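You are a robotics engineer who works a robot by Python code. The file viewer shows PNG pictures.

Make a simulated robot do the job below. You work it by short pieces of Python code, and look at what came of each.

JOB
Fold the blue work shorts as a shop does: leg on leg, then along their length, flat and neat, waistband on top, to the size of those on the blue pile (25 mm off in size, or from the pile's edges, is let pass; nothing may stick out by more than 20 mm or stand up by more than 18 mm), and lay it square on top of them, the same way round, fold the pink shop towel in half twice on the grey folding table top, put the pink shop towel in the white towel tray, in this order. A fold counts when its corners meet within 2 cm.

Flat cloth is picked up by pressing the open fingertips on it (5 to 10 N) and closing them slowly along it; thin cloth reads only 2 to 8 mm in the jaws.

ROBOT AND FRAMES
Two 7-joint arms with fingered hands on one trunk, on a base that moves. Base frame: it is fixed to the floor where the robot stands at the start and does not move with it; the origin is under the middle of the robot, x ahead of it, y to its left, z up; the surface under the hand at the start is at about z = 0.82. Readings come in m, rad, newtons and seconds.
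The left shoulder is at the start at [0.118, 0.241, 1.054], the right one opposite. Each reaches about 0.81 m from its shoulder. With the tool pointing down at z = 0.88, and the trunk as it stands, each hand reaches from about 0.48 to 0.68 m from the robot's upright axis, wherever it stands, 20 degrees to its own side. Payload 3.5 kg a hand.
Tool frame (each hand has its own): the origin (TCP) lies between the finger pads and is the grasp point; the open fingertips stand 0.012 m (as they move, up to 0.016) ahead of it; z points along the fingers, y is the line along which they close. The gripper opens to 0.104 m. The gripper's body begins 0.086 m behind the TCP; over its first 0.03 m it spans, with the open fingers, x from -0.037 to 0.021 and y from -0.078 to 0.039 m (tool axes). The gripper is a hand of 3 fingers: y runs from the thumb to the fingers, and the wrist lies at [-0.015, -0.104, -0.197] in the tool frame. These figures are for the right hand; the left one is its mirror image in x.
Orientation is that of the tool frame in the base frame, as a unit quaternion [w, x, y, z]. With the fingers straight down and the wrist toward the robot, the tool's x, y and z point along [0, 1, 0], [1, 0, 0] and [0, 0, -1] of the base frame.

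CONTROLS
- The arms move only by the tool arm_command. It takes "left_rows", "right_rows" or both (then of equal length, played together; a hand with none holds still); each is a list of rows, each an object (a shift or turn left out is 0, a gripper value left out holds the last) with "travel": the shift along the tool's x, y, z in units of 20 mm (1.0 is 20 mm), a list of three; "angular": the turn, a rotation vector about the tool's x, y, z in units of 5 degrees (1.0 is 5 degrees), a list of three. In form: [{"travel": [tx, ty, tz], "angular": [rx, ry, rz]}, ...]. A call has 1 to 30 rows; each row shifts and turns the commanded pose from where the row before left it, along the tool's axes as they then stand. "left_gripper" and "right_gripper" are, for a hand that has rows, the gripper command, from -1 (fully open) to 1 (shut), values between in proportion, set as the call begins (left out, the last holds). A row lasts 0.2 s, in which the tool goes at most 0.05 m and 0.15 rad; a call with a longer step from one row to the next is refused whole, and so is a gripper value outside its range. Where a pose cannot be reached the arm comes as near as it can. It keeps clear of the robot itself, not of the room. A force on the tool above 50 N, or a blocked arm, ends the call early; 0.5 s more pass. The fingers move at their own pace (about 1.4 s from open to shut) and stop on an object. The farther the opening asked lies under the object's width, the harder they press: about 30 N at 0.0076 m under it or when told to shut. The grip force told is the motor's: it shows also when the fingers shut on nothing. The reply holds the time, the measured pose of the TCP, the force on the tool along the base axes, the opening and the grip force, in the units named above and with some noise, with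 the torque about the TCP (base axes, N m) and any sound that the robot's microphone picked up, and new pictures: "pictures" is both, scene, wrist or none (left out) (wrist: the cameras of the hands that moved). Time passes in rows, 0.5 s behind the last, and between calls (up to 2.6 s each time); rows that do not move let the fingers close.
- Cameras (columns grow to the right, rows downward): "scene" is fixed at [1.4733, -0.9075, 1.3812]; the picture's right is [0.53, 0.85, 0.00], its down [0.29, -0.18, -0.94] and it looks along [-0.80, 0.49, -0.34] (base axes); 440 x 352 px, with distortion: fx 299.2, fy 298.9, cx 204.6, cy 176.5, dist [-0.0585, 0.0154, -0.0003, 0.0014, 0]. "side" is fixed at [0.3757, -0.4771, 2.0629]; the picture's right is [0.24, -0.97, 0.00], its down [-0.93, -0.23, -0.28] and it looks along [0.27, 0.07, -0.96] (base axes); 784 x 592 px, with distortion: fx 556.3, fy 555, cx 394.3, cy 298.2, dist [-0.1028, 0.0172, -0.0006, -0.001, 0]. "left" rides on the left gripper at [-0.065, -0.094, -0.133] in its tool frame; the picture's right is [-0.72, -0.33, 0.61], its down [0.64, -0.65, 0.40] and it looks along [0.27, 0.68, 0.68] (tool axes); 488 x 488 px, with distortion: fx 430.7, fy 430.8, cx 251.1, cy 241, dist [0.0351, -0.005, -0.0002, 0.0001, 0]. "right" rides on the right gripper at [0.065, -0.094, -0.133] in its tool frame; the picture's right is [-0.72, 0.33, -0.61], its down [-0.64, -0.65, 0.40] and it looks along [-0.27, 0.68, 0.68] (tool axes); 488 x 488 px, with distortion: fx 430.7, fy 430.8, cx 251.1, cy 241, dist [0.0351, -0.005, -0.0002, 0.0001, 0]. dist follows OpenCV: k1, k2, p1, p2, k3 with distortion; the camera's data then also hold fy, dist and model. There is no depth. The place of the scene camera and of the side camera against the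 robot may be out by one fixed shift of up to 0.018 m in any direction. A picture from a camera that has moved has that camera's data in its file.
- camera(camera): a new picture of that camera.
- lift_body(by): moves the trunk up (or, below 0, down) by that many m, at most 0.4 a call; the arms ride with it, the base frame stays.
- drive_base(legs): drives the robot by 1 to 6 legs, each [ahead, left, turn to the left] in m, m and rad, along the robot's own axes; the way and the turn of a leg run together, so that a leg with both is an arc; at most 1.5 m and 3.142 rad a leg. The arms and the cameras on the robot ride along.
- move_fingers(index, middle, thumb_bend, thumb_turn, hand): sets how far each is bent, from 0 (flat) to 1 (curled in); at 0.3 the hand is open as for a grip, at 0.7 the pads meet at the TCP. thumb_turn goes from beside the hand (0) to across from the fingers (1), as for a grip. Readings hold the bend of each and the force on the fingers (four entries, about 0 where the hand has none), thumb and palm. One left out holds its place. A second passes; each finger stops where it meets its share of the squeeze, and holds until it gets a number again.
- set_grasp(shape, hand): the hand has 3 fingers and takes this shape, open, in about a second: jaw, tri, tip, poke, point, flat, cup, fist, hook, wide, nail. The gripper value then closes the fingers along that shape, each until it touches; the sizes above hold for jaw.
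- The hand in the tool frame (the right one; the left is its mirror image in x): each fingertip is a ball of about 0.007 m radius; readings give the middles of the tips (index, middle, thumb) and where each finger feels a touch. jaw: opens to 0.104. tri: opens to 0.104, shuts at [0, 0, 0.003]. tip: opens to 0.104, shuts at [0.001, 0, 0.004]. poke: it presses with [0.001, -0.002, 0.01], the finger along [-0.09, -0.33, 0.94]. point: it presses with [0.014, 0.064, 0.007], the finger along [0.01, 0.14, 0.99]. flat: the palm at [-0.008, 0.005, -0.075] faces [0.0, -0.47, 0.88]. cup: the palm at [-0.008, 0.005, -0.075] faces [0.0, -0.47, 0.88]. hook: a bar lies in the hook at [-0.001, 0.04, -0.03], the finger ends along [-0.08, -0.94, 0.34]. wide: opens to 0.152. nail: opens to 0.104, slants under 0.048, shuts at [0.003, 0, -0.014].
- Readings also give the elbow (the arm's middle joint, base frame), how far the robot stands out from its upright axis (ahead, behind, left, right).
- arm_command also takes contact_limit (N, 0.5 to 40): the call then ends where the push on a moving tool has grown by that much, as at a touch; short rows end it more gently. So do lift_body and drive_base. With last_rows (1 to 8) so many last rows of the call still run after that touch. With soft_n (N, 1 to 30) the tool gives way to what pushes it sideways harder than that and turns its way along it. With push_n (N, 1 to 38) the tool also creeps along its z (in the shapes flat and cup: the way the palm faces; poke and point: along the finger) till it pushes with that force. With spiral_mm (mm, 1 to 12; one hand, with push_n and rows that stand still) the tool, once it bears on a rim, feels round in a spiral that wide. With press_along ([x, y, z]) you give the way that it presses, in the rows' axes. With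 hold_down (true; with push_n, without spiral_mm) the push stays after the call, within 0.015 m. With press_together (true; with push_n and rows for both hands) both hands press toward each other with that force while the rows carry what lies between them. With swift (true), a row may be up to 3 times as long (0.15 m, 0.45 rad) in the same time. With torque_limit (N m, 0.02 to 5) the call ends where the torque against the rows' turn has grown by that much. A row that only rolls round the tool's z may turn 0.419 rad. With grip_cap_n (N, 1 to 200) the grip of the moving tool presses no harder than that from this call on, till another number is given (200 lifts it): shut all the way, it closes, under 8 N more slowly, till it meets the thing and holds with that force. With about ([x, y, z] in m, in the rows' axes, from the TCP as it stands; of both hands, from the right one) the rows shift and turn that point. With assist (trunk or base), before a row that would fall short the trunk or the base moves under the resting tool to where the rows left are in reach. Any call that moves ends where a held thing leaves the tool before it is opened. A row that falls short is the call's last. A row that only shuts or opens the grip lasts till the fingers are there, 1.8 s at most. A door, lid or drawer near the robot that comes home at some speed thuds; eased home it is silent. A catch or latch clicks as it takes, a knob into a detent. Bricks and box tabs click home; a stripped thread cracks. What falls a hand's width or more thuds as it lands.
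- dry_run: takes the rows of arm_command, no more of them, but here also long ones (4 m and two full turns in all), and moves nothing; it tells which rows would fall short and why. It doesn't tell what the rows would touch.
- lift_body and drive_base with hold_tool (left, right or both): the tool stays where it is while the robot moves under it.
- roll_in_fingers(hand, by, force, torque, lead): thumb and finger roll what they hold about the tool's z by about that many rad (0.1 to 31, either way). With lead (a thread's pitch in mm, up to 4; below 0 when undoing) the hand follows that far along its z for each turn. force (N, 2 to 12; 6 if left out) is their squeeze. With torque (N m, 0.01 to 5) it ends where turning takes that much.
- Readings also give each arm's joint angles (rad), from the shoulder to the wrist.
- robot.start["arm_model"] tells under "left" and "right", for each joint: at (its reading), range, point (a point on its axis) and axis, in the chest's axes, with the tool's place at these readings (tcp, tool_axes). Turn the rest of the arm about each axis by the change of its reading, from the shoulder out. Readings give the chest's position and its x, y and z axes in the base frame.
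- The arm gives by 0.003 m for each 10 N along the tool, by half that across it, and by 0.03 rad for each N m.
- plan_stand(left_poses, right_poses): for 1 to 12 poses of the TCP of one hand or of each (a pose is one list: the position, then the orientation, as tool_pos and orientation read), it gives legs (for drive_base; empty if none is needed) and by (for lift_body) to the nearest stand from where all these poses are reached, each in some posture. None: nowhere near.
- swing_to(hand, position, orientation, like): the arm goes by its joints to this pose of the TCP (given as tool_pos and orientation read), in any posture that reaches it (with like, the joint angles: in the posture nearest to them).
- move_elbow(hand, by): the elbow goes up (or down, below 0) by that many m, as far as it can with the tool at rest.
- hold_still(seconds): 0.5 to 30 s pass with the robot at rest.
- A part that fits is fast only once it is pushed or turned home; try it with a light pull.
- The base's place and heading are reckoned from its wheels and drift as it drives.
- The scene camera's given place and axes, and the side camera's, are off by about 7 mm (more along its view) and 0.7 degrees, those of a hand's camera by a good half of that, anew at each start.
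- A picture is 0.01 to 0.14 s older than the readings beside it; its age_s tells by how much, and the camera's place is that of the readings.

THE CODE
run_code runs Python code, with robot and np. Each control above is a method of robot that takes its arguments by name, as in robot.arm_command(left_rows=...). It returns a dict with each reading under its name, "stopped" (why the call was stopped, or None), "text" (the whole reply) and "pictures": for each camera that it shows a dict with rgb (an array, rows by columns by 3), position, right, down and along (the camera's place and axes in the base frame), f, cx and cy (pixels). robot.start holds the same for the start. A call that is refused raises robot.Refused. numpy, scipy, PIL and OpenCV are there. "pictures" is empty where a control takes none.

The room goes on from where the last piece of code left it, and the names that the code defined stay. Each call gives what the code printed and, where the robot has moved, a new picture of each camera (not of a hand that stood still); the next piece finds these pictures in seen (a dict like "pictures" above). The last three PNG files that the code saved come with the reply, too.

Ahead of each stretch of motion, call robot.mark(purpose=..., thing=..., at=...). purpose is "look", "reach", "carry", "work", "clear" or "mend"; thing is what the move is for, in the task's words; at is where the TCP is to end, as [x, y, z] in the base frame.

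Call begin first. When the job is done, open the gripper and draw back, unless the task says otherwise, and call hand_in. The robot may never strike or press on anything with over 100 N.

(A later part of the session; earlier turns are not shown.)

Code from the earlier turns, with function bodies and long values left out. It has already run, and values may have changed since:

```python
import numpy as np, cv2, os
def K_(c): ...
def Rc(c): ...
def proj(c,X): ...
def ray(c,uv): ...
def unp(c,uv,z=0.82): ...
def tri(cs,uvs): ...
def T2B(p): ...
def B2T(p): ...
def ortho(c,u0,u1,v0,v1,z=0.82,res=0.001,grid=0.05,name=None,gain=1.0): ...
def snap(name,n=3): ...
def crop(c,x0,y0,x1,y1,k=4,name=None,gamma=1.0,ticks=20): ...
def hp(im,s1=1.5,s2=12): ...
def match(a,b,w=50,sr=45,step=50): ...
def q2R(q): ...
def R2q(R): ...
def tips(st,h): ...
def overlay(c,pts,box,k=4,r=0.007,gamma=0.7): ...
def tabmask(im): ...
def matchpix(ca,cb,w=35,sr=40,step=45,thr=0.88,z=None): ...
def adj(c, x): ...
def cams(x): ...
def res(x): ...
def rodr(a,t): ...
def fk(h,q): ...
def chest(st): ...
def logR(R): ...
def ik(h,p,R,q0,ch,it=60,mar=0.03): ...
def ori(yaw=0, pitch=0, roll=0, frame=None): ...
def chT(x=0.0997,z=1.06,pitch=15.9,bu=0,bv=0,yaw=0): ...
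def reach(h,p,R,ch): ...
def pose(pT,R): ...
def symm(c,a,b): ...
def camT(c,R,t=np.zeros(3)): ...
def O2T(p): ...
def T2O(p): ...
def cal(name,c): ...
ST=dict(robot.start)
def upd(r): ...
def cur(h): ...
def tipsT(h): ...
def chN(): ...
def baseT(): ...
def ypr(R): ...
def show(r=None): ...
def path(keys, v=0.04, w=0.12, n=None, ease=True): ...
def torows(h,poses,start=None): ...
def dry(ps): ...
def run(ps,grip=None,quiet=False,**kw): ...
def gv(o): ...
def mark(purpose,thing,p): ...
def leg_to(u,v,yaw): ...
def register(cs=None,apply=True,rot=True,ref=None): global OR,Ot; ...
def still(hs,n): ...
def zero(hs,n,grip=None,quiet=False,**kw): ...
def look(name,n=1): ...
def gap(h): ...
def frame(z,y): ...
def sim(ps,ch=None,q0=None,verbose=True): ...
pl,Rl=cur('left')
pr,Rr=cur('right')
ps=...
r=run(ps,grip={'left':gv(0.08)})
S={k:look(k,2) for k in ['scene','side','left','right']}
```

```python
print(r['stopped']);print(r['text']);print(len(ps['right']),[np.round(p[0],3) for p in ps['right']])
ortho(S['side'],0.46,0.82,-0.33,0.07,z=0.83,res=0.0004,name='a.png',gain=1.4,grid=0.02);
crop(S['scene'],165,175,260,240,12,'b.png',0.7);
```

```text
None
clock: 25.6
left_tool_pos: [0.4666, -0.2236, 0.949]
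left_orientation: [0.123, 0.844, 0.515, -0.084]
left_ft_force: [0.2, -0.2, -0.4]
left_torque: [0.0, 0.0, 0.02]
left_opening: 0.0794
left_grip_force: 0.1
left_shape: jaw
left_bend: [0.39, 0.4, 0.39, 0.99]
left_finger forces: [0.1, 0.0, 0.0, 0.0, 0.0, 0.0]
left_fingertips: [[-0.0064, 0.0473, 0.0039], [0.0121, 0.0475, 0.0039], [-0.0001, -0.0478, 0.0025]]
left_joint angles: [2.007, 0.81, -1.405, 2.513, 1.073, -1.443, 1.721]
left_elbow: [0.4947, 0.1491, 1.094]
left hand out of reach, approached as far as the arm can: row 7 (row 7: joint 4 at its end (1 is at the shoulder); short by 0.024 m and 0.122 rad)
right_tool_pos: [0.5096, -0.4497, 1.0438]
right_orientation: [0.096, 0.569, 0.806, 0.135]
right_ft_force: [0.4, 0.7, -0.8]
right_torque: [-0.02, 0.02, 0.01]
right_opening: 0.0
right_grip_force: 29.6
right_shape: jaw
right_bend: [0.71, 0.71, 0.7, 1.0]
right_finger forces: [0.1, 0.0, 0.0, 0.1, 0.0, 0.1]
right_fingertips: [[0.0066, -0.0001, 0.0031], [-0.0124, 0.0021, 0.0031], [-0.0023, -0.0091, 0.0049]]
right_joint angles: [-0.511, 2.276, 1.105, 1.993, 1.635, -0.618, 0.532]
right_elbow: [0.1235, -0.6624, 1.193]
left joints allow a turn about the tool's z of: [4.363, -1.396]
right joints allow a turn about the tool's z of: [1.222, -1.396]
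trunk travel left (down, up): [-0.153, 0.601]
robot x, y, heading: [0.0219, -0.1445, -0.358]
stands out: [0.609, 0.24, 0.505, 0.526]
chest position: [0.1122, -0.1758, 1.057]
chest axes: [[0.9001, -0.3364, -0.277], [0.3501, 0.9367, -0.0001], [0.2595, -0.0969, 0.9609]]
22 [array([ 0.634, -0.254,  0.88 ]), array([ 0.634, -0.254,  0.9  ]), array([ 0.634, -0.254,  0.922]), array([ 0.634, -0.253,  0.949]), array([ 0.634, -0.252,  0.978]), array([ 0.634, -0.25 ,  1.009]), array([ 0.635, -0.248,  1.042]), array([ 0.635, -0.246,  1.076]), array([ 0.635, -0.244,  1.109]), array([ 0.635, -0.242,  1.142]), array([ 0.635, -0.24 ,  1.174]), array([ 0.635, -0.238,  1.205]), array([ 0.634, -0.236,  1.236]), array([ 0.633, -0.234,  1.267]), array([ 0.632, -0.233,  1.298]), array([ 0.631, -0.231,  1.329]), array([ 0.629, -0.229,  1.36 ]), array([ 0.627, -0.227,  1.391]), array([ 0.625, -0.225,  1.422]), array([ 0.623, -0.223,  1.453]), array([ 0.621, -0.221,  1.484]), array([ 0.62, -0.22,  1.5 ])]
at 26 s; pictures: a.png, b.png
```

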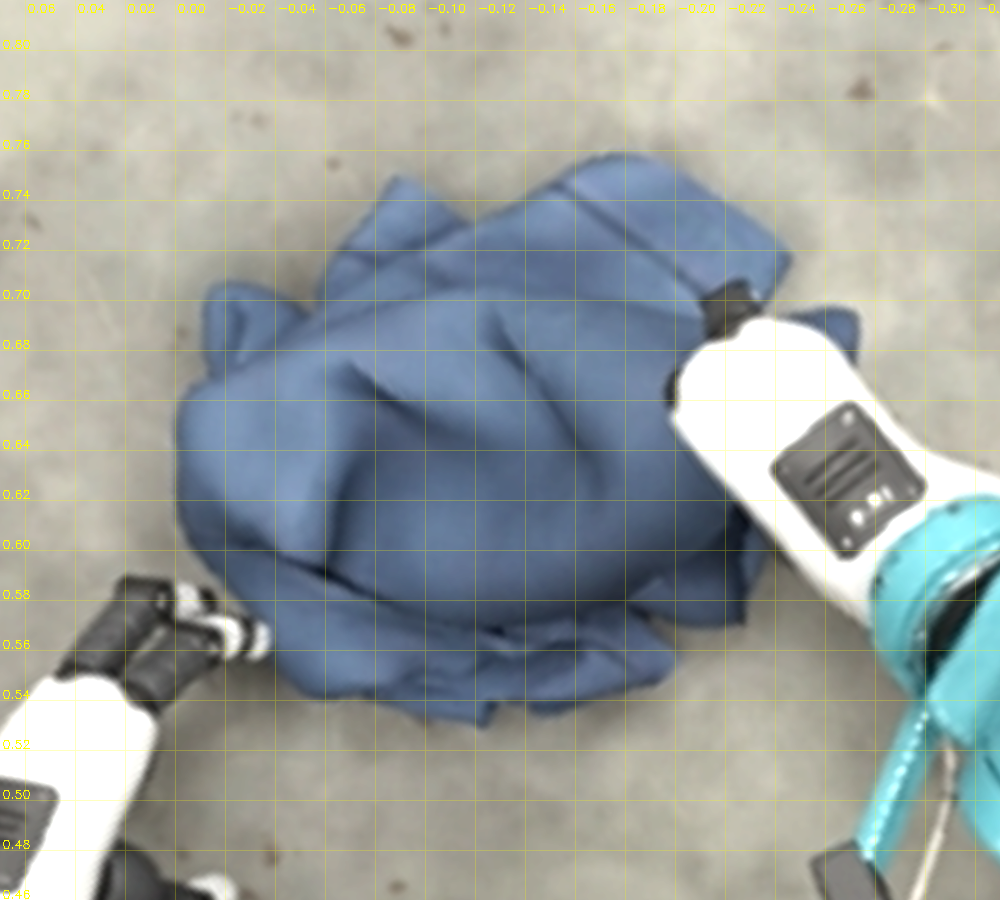

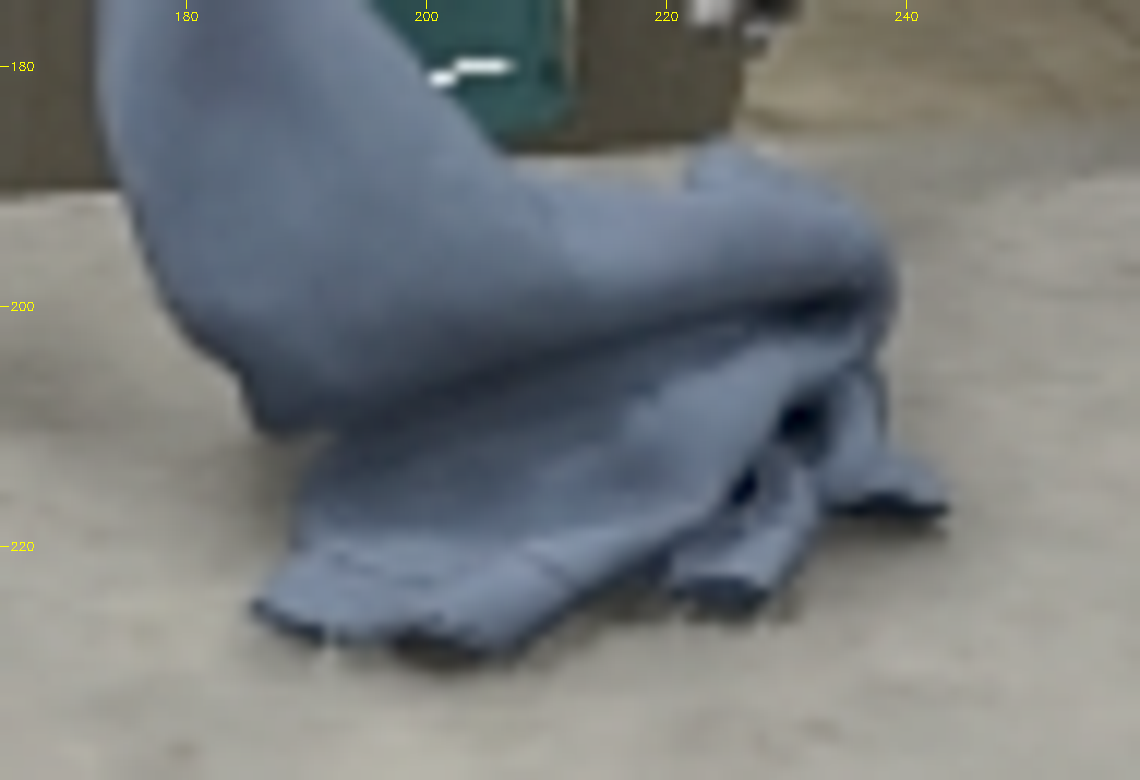

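```python
def run(ps,grip=None,quiet=False,check=True,**kw):
    a={h+'_rows':torows(h,p) for h,p in ps.items()}
    if check:
        d=robot.dry_run(**a)
        if 'every row is in reach' not in d['text']:
            raise RuntimeError('dry run: '+d['text'])
    for h,g in (grip or {}).items(): a[h+'_gripper']=float(g)
    r=upd(robot.arm_command(**a,**kw))
    for l in r['text'].split('\n'):
        if 'reach' in l or 'sound' in l or 'heard' in l or 'left the' in l: print('!!',l)
    if not quiet or r.get('stopped'): show(r)
    return r
pl,Rl=cur('left');pr,Rr=cur('right')
ps=path({'left':[([0.57,0.04,1.0],frame([0,-0.7,-0.7],[1,0,0])),([0.57,0.10,1.04],frame([0,-1,-0.2],[1,0,0]))],
         'right':[([0.635,-0.24,1.22],ori(43,38)),([0.62,-0.22,1.5],ori(50,70))]},v=0.032)
sim(ps)
r=run(ps)
print(gap('right'))
S={k:look(k,2) for k in ['scene','side','left','right']}
crop(S['scene'],130,20,270,240,5,'a.png',0.7);crop(S['left'],0,0,488,488,2,'b.png',0.7,40);crop(S['side'],280,220,500,460,4,'c.png',0.7);
```

```text
sim left err 0.0001 lowest joint over table 1.058 q [ 1.65  1.59 -1.33  2.13  2.68 -0.41  0.34] elbow [0.21 0.42 1.05]
sim right err 0.0 lowest joint over table 1.194 q [-0.44  2.54  1.73  1.15  2.17 -0.53 -0.04] elbow [ 0.35 -0.51  1.25]
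left [0.5703 0.1016 1.038 ] [  0.2  -0.4 -78.5] F [ 0.3 -0.1  0.5] open 0.0794 grip 0.0 ff [0.0, 0.1, 0.0, 0.1, 0.0, 0.0] elb [0.21 0.41 1.06]
right [ 0.6206 -0.2212  1.4966] [50.1 70.1 -0.1] F [ 0.7 -0.5 -2.3] open 0.0 grip 30.1 ff [0.1, 0.0, 0.0, 0.1, 0.0, 0.1] elb [ 0.35 -0.52  1.25]
t 30.0 base [ 0.071 -0.127 -0.547] chest [ 0.164  -0.1274  1.0611]
[0.009  0.0112]
at 36 s; pictures: scene, right, left, side, a.png, b.png, c.png
```

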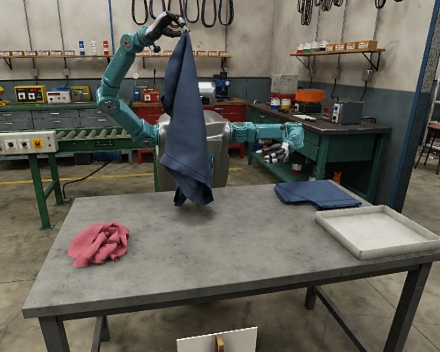

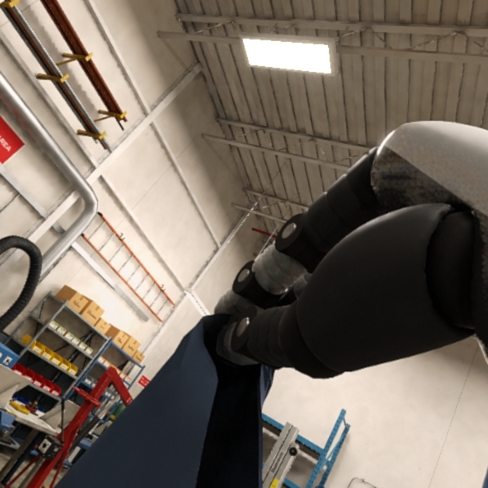

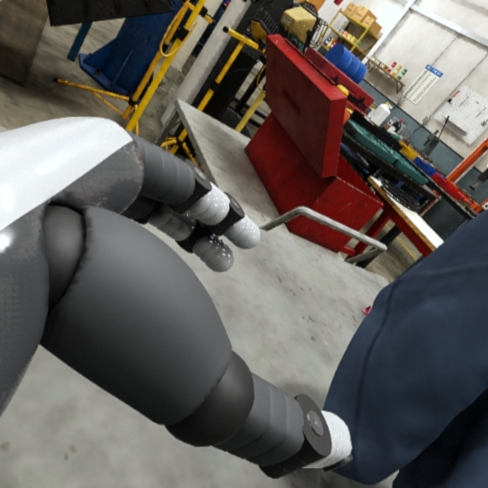

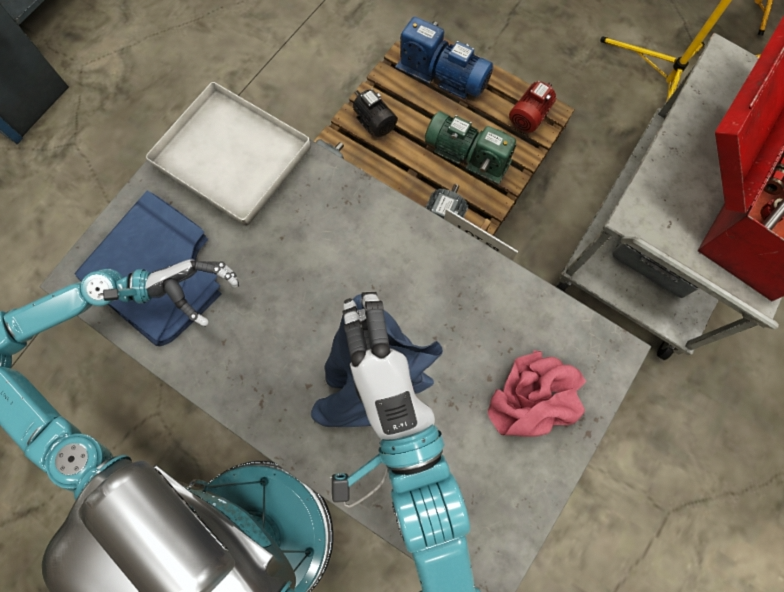

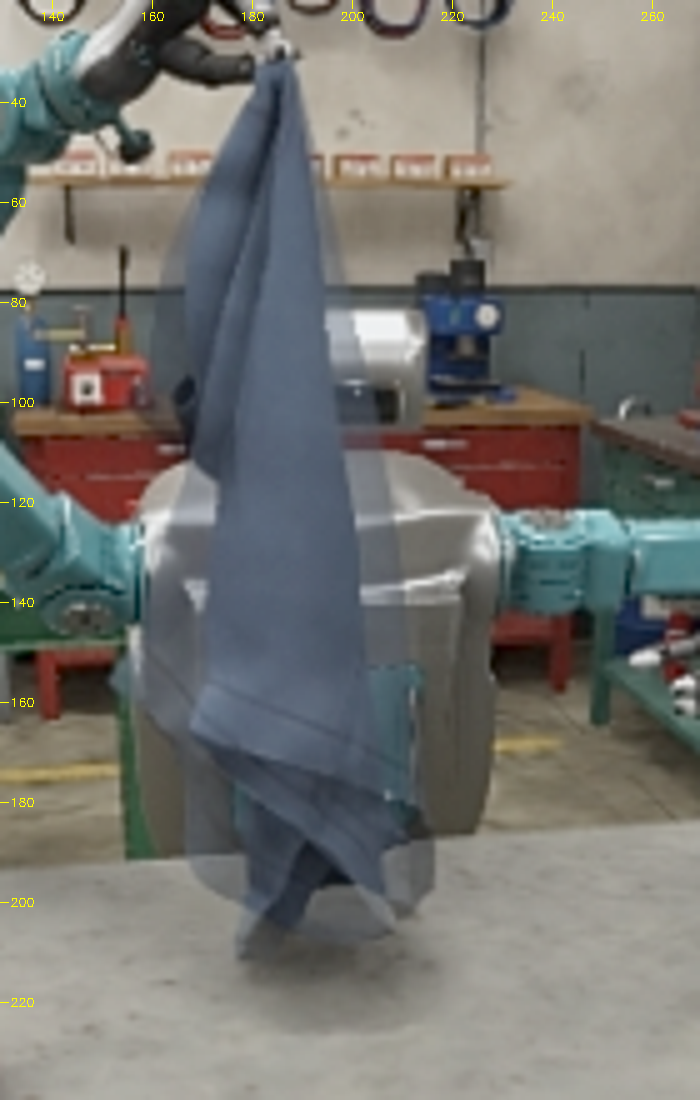

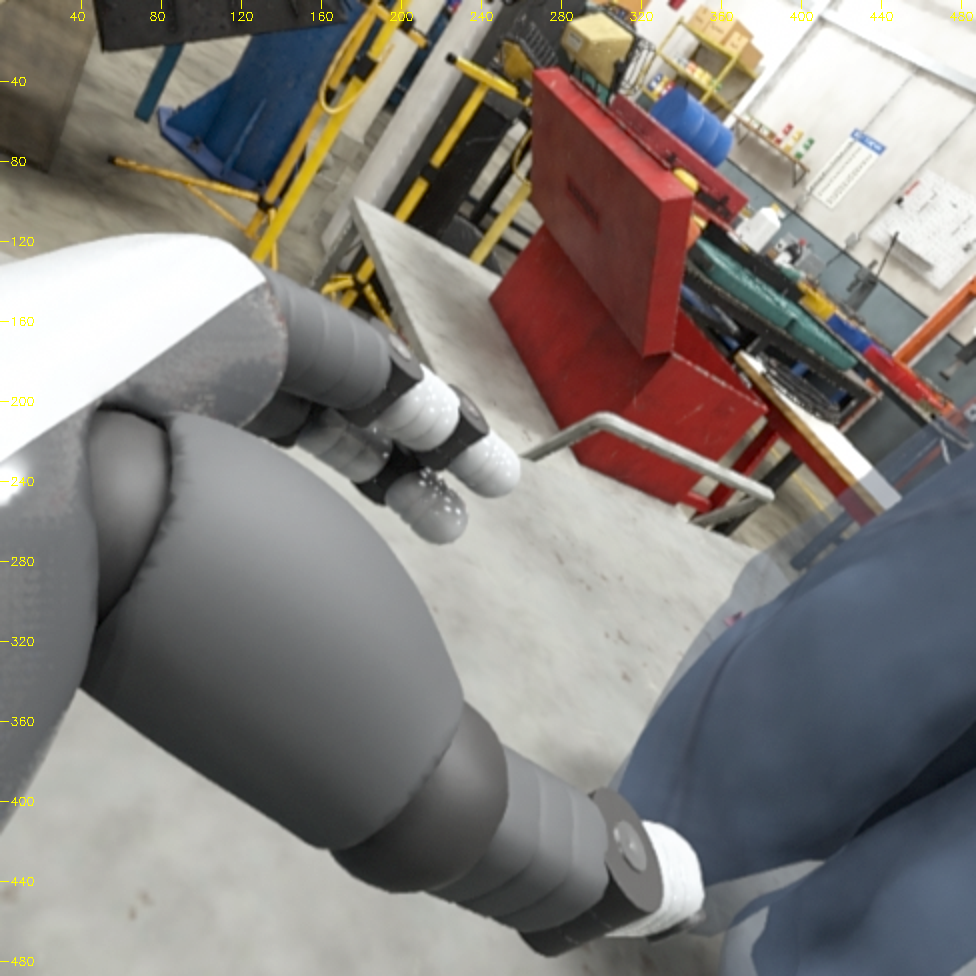

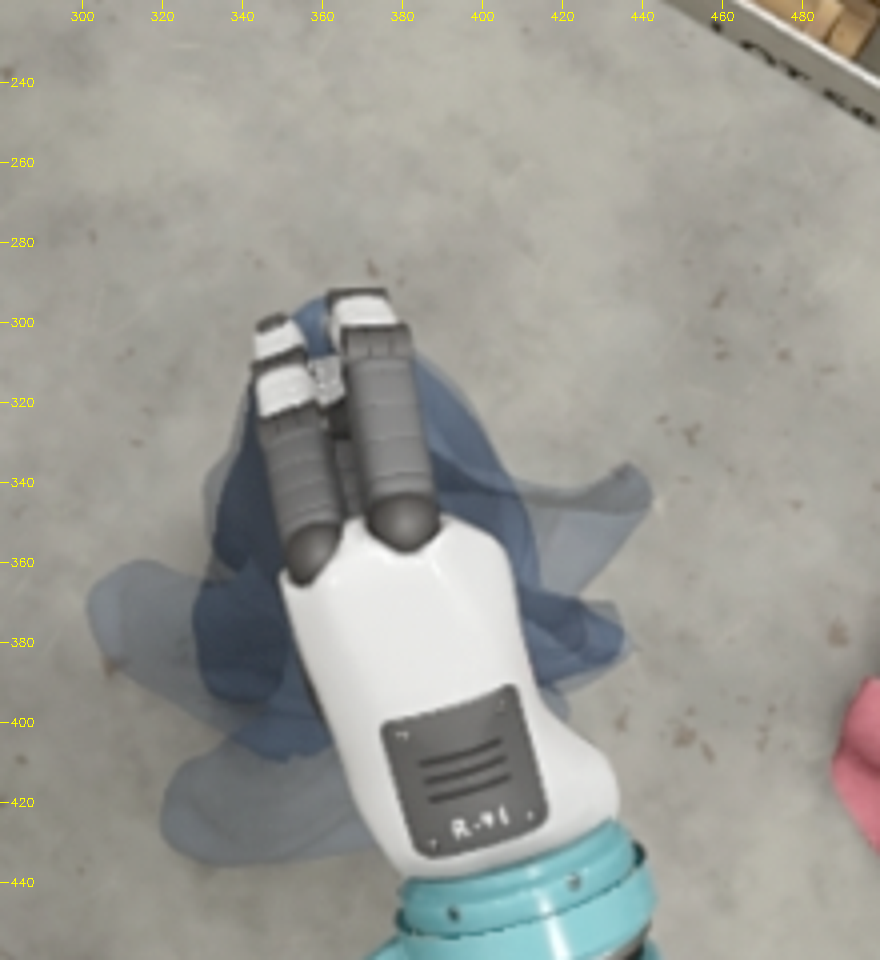

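```python
r=upd(robot.hold_still(seconds=3))
Sa=look('side');S={k:look(k) for k in ['scene','side','left']}
print(np.abs(Sa['rgb'].astype(int)-S['side']['rgb'])[280:450,290:460].mean())
crop(S['scene'],140,120,240,230,9,'a.png',0.55,10);crop(S['left'],244,200,488,488,3,'b.png',0.55,20);crop(S['side'],280,270,470,460,5,'c.png',0.6);
```

```text
3.7258131487889274
at 46 s; pictures: scene, side, a.png, b.png, c.png
```

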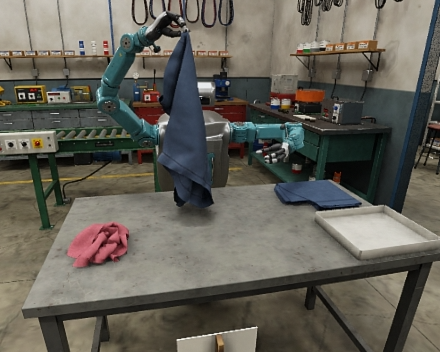

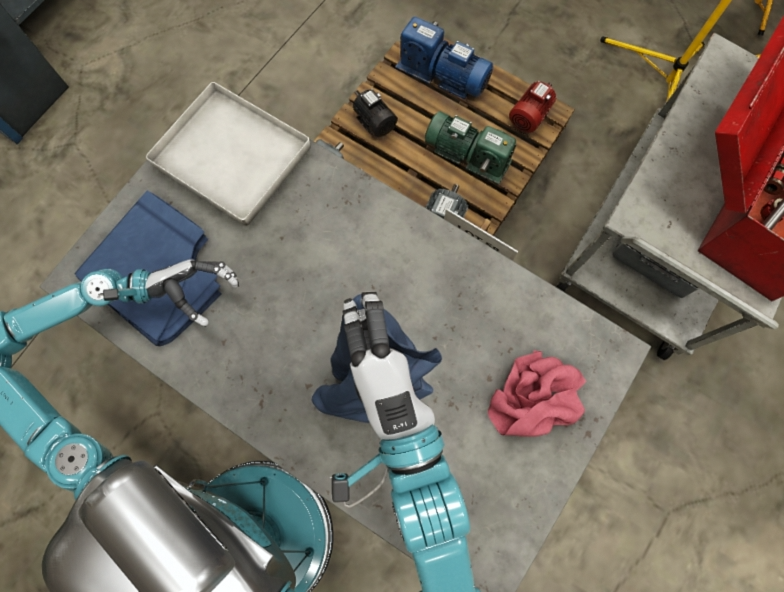

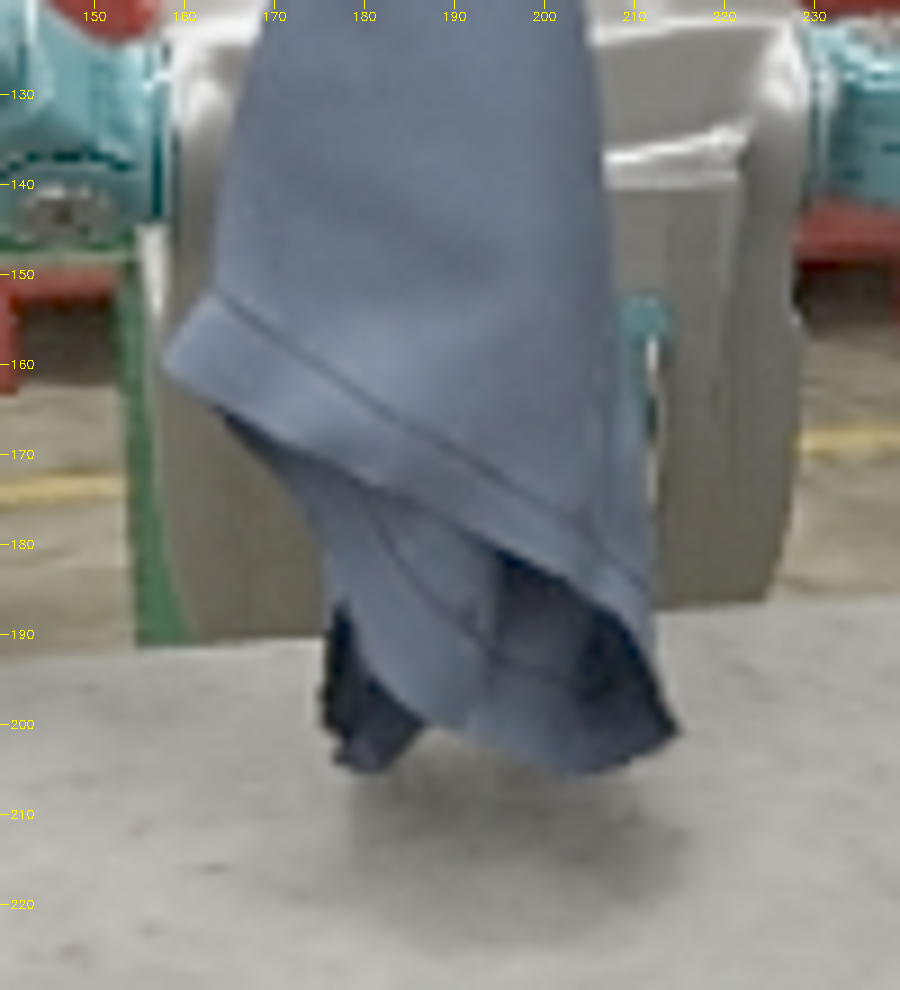

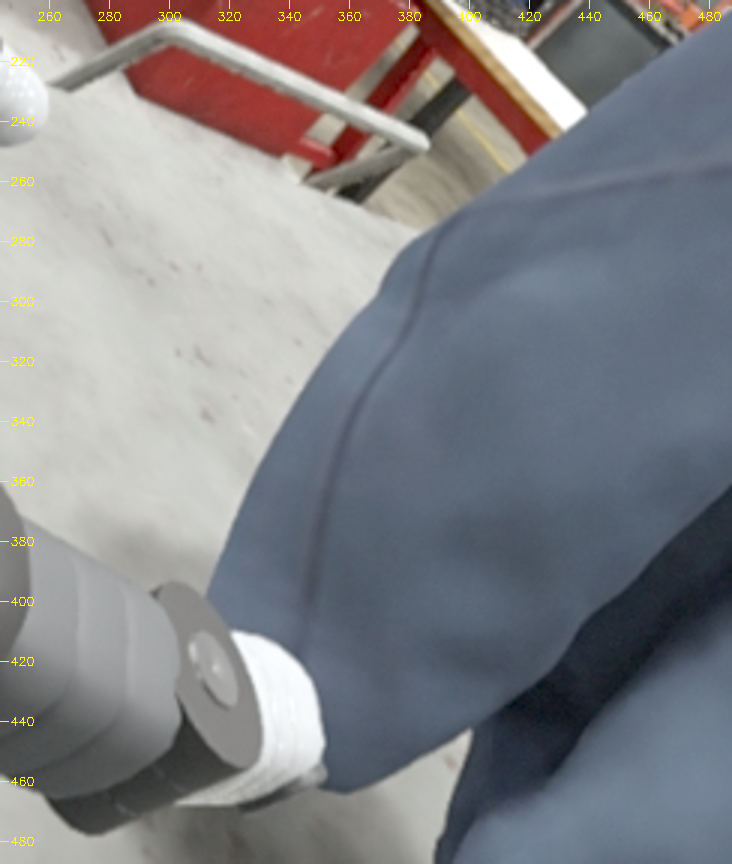

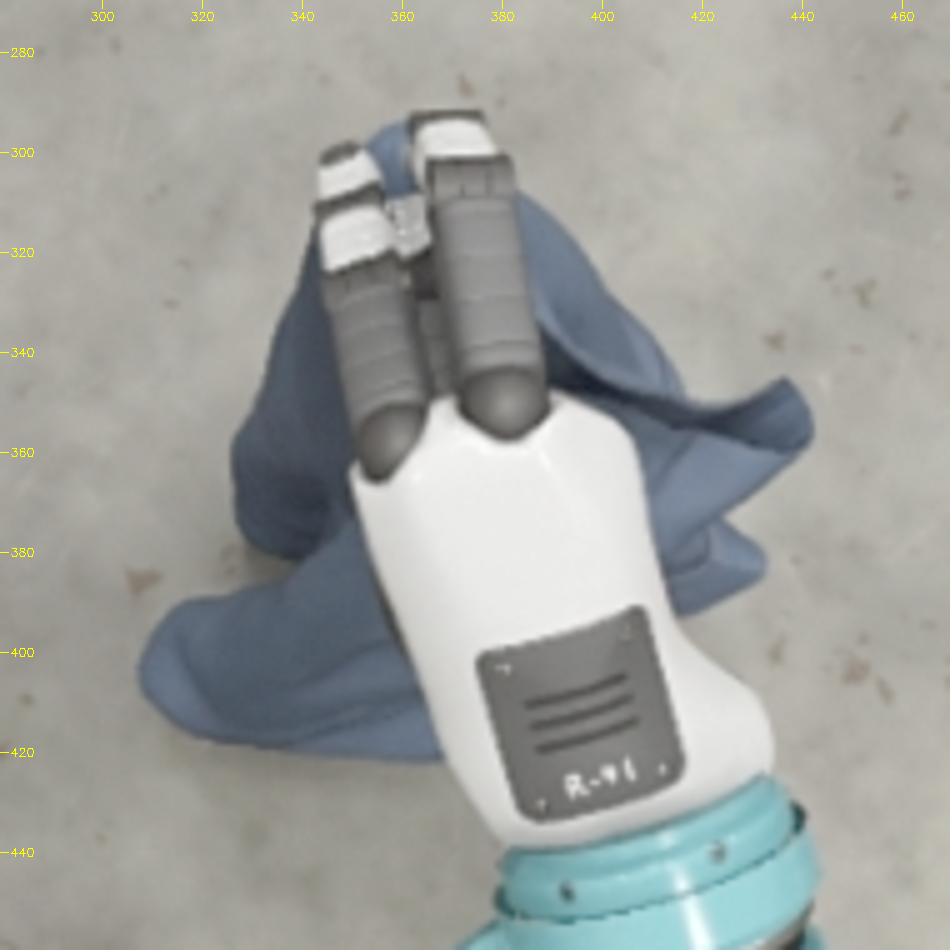

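```python
S={k:look(k) for k in ['scene','side','left']}
S={k:look(k) for k in ['scene','side','left']}
crop(S['scene'],140,20,240,230,5,'a.png',0.55,10);crop(S['left'],244,200,488,488,3,'b.png',0.55,20);crop(S['side'],280,270,470,460,5,'c.png',0.6);
print(S['scene']['position'],S['side']['position'],S['left']['position'])
for n,pts in {'P1':dict(scene=(158,160),side=(441,351)),'P2':dict(scene=(215,201),left=(355,463)),'P3':dict(scene=(205,179),left=(390,274))}.items():
    print(n,*tri([S[k] for k in pts],list(pts.values())))
```

```text
[ 1.694  -0.3661  1.3806] [ 0.5141 -0.3378  2.0632] [0.4728 0.2151 1.1217]
P1 [ 0.714  -0.3214  1.0839] [0.0113, 0.0113]
P2 [ 0.5857 -0.1171  0.8728] [0.0225, 0.0225]
P3 [ 0.7086 -0.169   1.0016] [0.0, 0.0]
at 54 s; pictures: a.png, b.png, c.png
```

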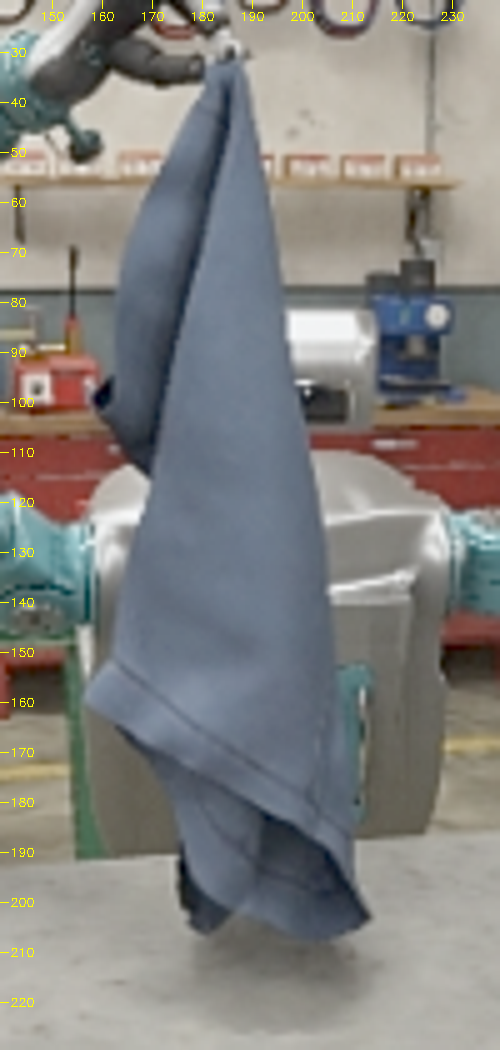

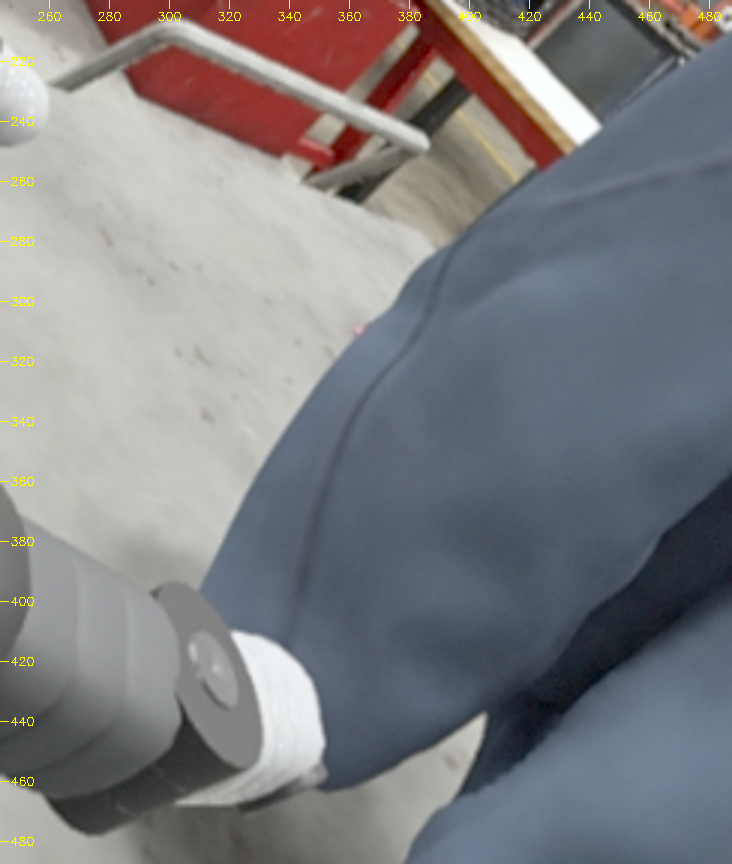

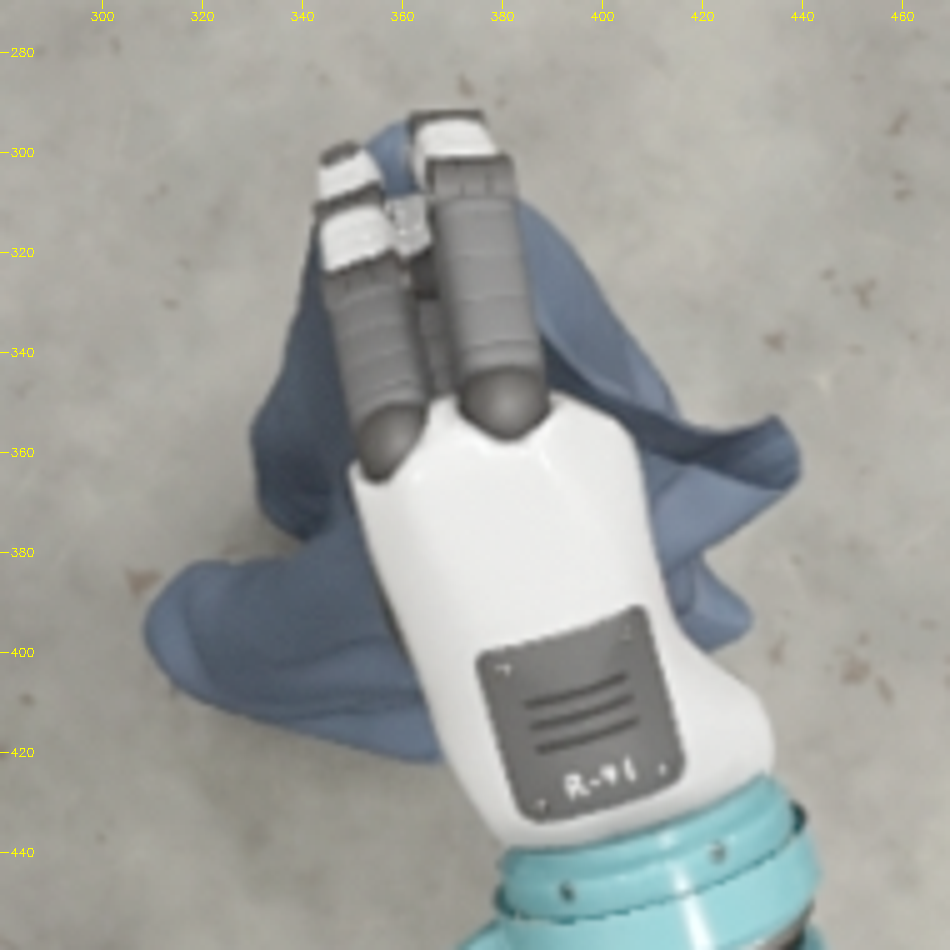

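```python
kr=[([0.68,-0.205,1.475],ori(50,70)),([0.66,-0.235,1.41],ori(48,64)),([0.53,-0.36,1.20],ori(45,45)),([0.44,-0.46,1.03],ori(45,35)),([0.42,-0.49,0.93],ori(45,30))]
pl,Rl=cur('left')
kl=[(pl+[0,0.005,0],Rl),(pl+[0.005,0.005,-0.003],frame([0,-1,-0.35],[1,0,0])),([0.59,0.085,1.02],frame([0,-0.7,-0.7],[1,-0.2,0])),([0.61,0.05,1.0],ori(-25,5,-18)),([0.62,0.03,0.98],ori(-35,5,-5))]
ps=path({'left':kl,'right':kr},v=0.03)
print(ypr(Rl),ypr(ori(-25,5,-18)));dry(ps);sim(ps);
```

```text
[  0.2  -0.4 -78.5] [-25.   5. -18.]
dry: 26 rows; right hand would fall short: row 1, 2 (row 1: joint 2 at its end (1 is at the shoulder); short by 0.006 m and 0.0 rad; another posture of the arm reaches the last pose; with assist the robot looks for a place from which the rows are in reach)
left fingertips at the last pose, as now bent (base frame): [[0.612, -0.227, 0.982], [0.626, -0.217, 0.98], [0.563, -0.146, 0.973]]
right fingertips at the last pose, as now bent (base frame): [[0.224, -0.599, 0.929], [0.234, -0.616, 0.93], [0.221, -0.61, 0.924]]
sim left err 0.0003 lowest joint over table 1.06 q [ 1.92  0.95 -1.28  1.96  1.5  -1.18  0.48] elbow [0.38 0.34 1.08]
sim right err 0.0279 lowest joint over table 1.049 q [-0.04  0.65  1.11  2.3   1.93 -1.57 -0.55] elbow [ 0.12 -0.57  0.84]
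at 56 s; pictures: scene, side
```

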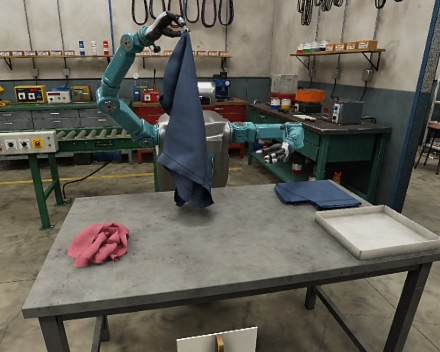

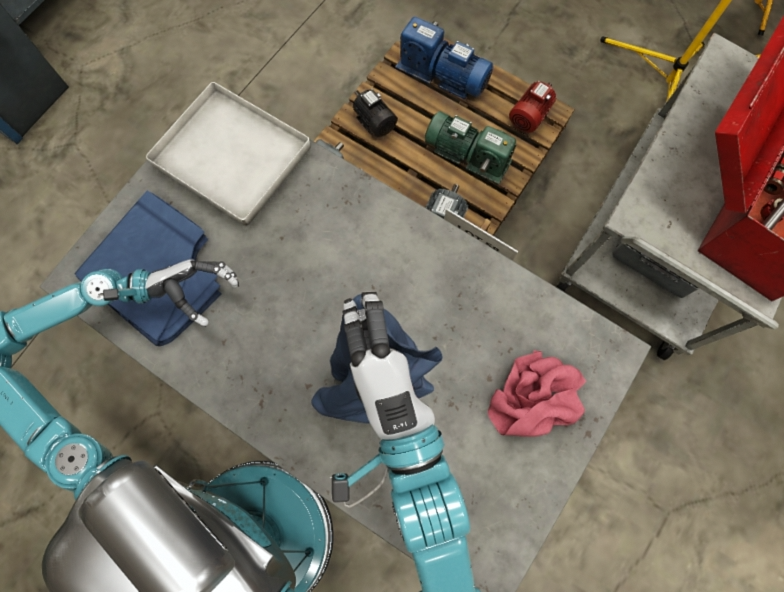

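```python
kr=[([0.66,-0.235,1.455],ori(50,68)),([0.65,-0.255,1.39],ori(48,62)),([0.53,-0.37,1.20],ori(45,45)),([0.44,-0.47,1.03],ori(45,35)),([0.42,-0.50,0.93],ori(45,30))]
ps=path({'left':kl,'right':kr},v=0.03)
sim(ps)
mark('work','blue work shorts',kr[-1][0])
r=run(ps)
S={k:look(k) for k in ['scene','side','left']}
ortho(S['side'],0.33,0.9,-0.65,0.15,z=0.83,res=0.0006,name='a.png',gain=1.4);crop(S['scene'],100,160,260,250,8,'b.png',0.7);
```

```text
sim left err 0.0003 lowest joint over table 1.06 q [ 1.92  0.95 -1.28  1.96  1.5  -1.18  0.48] elbow [0.38 0.34 1.08]
sim right err 0.0 lowest joint over table 1.049 q [-0.62  0.84  1.26  2.26  2.18 -1.15 -0.8 ] elbow [ 0.04 -0.61  0.94]
left [0.6183 0.0279 0.9796] [-34.7   5.   -5.2] F [ 0.5  0.5 -0.3] open 0.0794 grip 0.0 ff [0.1, 0.0, 0.1, 0.0, 0.1, 0.0] elb [0.38 0.34 1.08]
right [ 0.4199 -0.4993  0.9324] [45.1 30.2  0.1] F [ 0.1 -0.5 -0.4] open 0.0 grip 29.9 ff [0.1, 0.0, 0.1, 0.1, 0.0, 0.0] elb [ 0.04 -0.61  0.93]
t 61.4 base [ 0.071 -0.127 -0.547] chest [ 0.1638 -0.1274  1.0616]
at 61 s; pictures: scene, right, left, side, a.png, b.png
```

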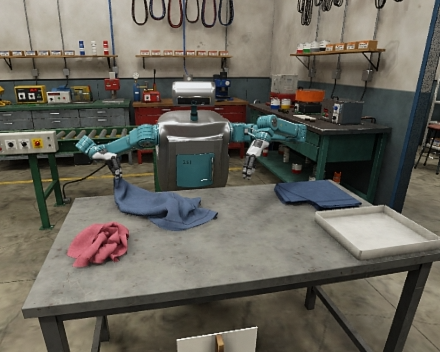

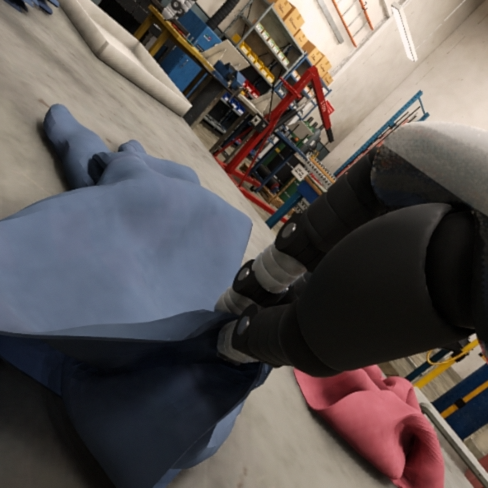

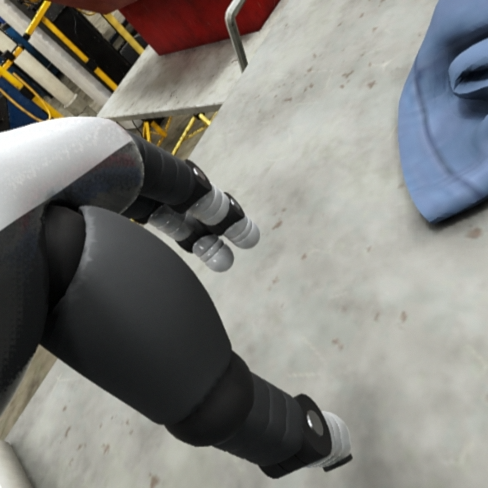

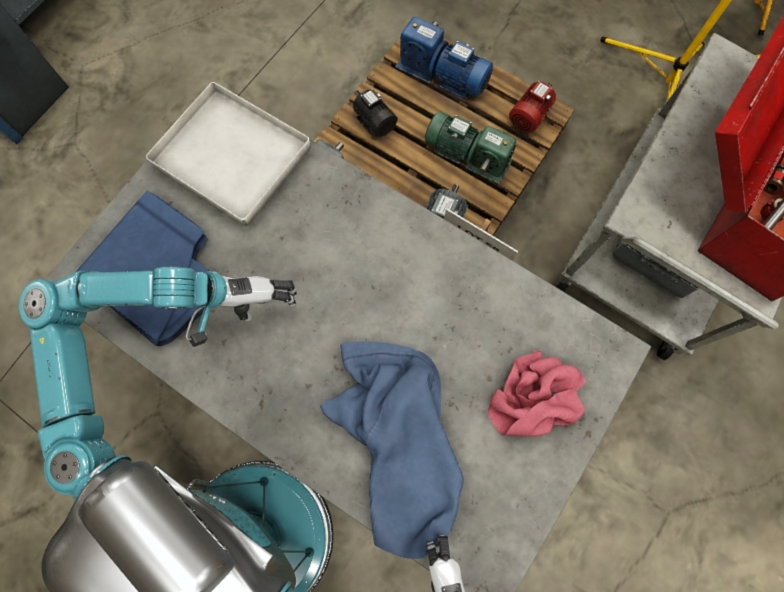

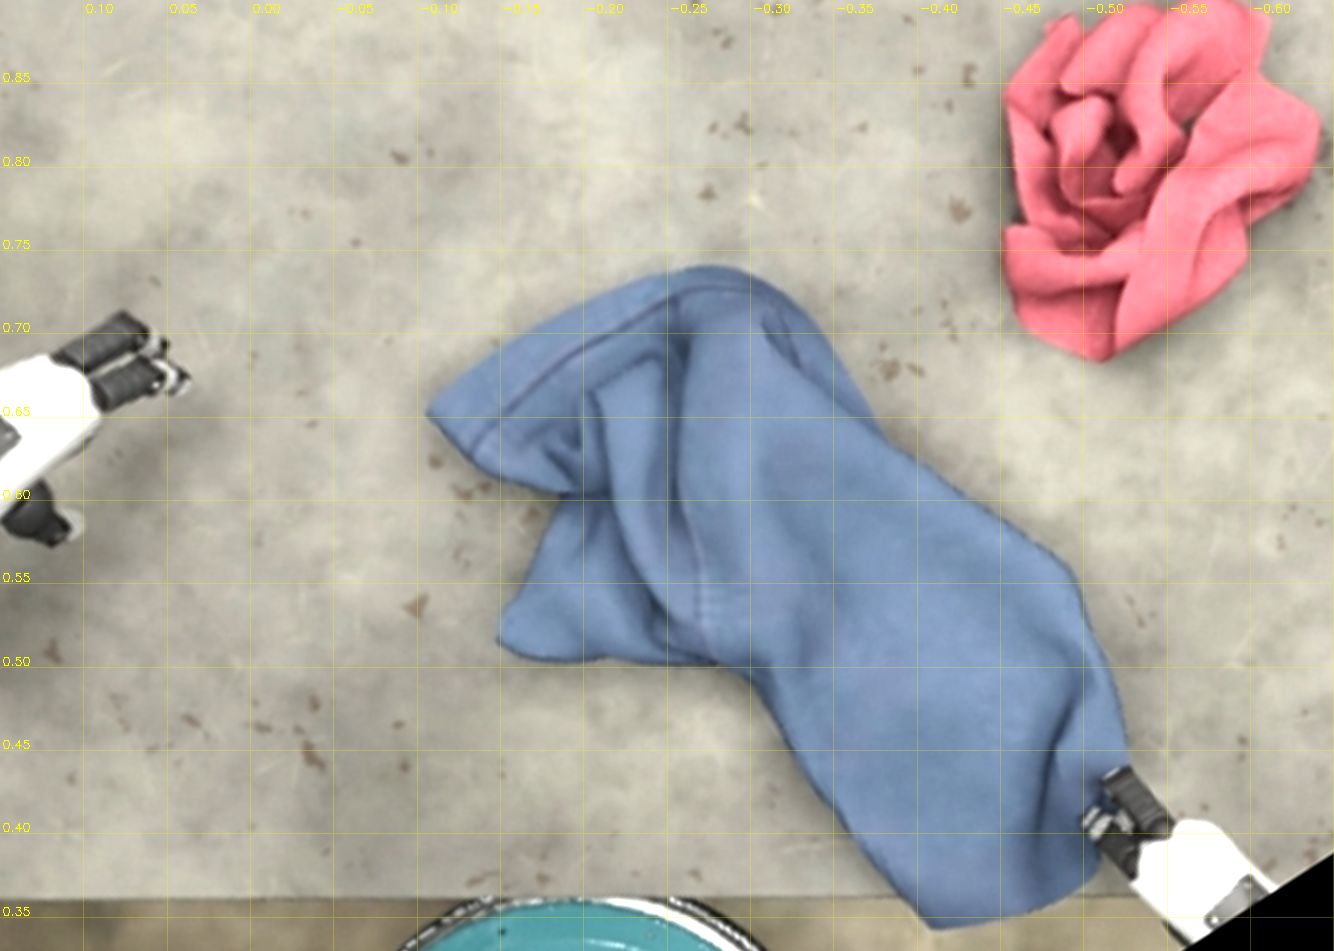

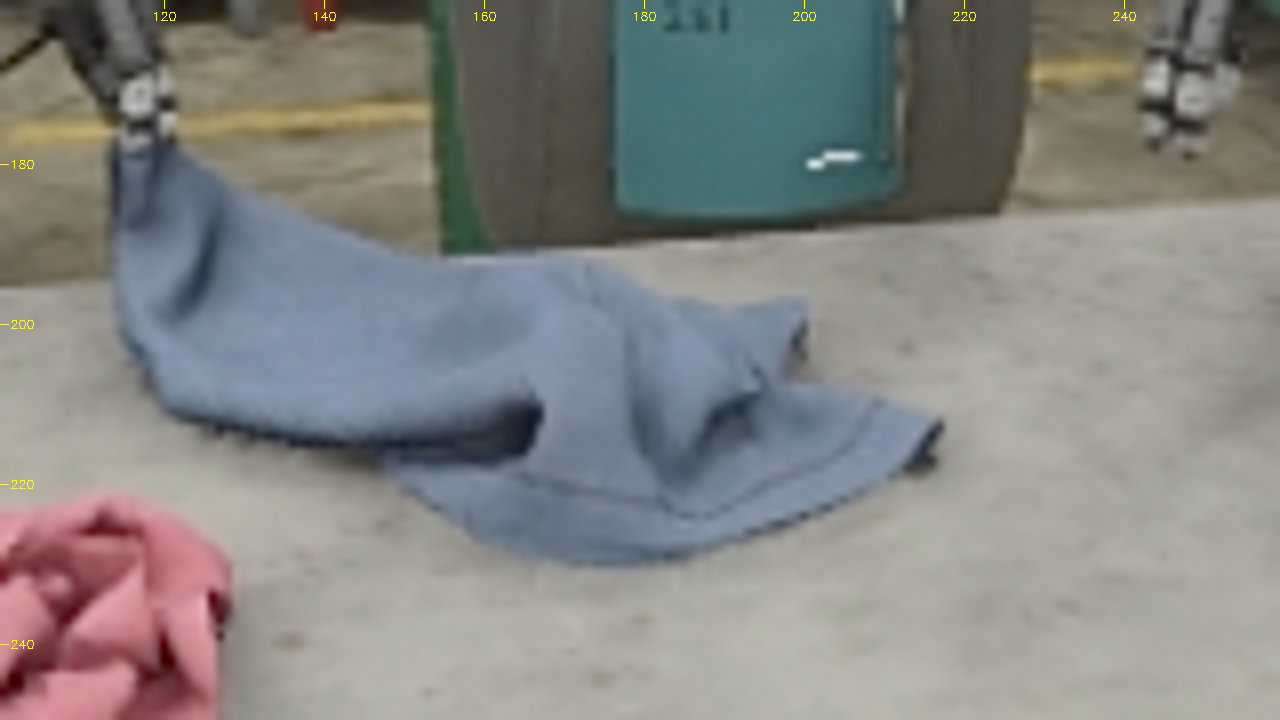

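```python
kr=[([0.43,-0.45,1.02],ori(50,25)),([0.45,-0.34,1.06],ori(60,12)),([0.46,-0.24,0.99],ori(68,4)),([0.46,-0.21,0.91],ori(70,0))]
kl=[([0.623,0.0,0.97],ori(-39,4,-3)),([0.628,-0.05,0.95],ori(-44,2,-1)),([0.632,-0.09,0.93],ori(-48,1,0)),([0.635,-0.11,0.91],ori(-50,0,0))]
ps=path({'left':kl,'right':kr},v=0.032)
sim(ps)
mark('work','blue work shorts',kr[-1][0])
r=run(ps,grip={'left':gv(0.055)})
S={k:look(k) for k in ['scene','side','left']}
ortho(S['side'],0.33,0.9,-0.65,0.15,z=0.83,res=0.0006,name='a.png',gain=1.4);crop(S['scene'],100,160,260,250,8,'b.png',0.7);crop(S['left'],0,0,488,488,2,'c.png',0.7,40);
```

```text
sim left err 0.0003 lowest joint over table 1.067 q [ 1.87  0.51 -1.44  1.74  1.37 -1.11  0.41] elbow [0.46 0.23 1.07]
sim right err 0.0 lowest joint over table 1.069 q [-0.85  2.27  1.29  2.39  1.64 -0.79  0.31] elbow [ 0.38 -0.58  1.14]
left [ 0.6361 -0.1084  0.9114] [-49.9   0.3   0.3] F [ 1.1 -0.4 -0.7] open 0.055 grip 0.0 ff [0.0, 0.0, 0.0, 0.0, 0.0, 0.0] elb [0.46 0.23 1.07]
right [ 0.4592 -0.2103  0.9087] [70.  -0.3 -0.1] F [ 0.7  0.1 -0.3] open 0.0 grip 29.7 ff [0.0, 0.0, 0.1, 0.0, 0.0, 0.1] elb [ 0.37 -0.58  1.14]
t 64.8 base [ 0.071 -0.127 -0.547] chest [ 0.1655 -0.1257  1.0591]
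at 65 s; pictures: scene, right, left, side, a.png, b.png, c.png
```

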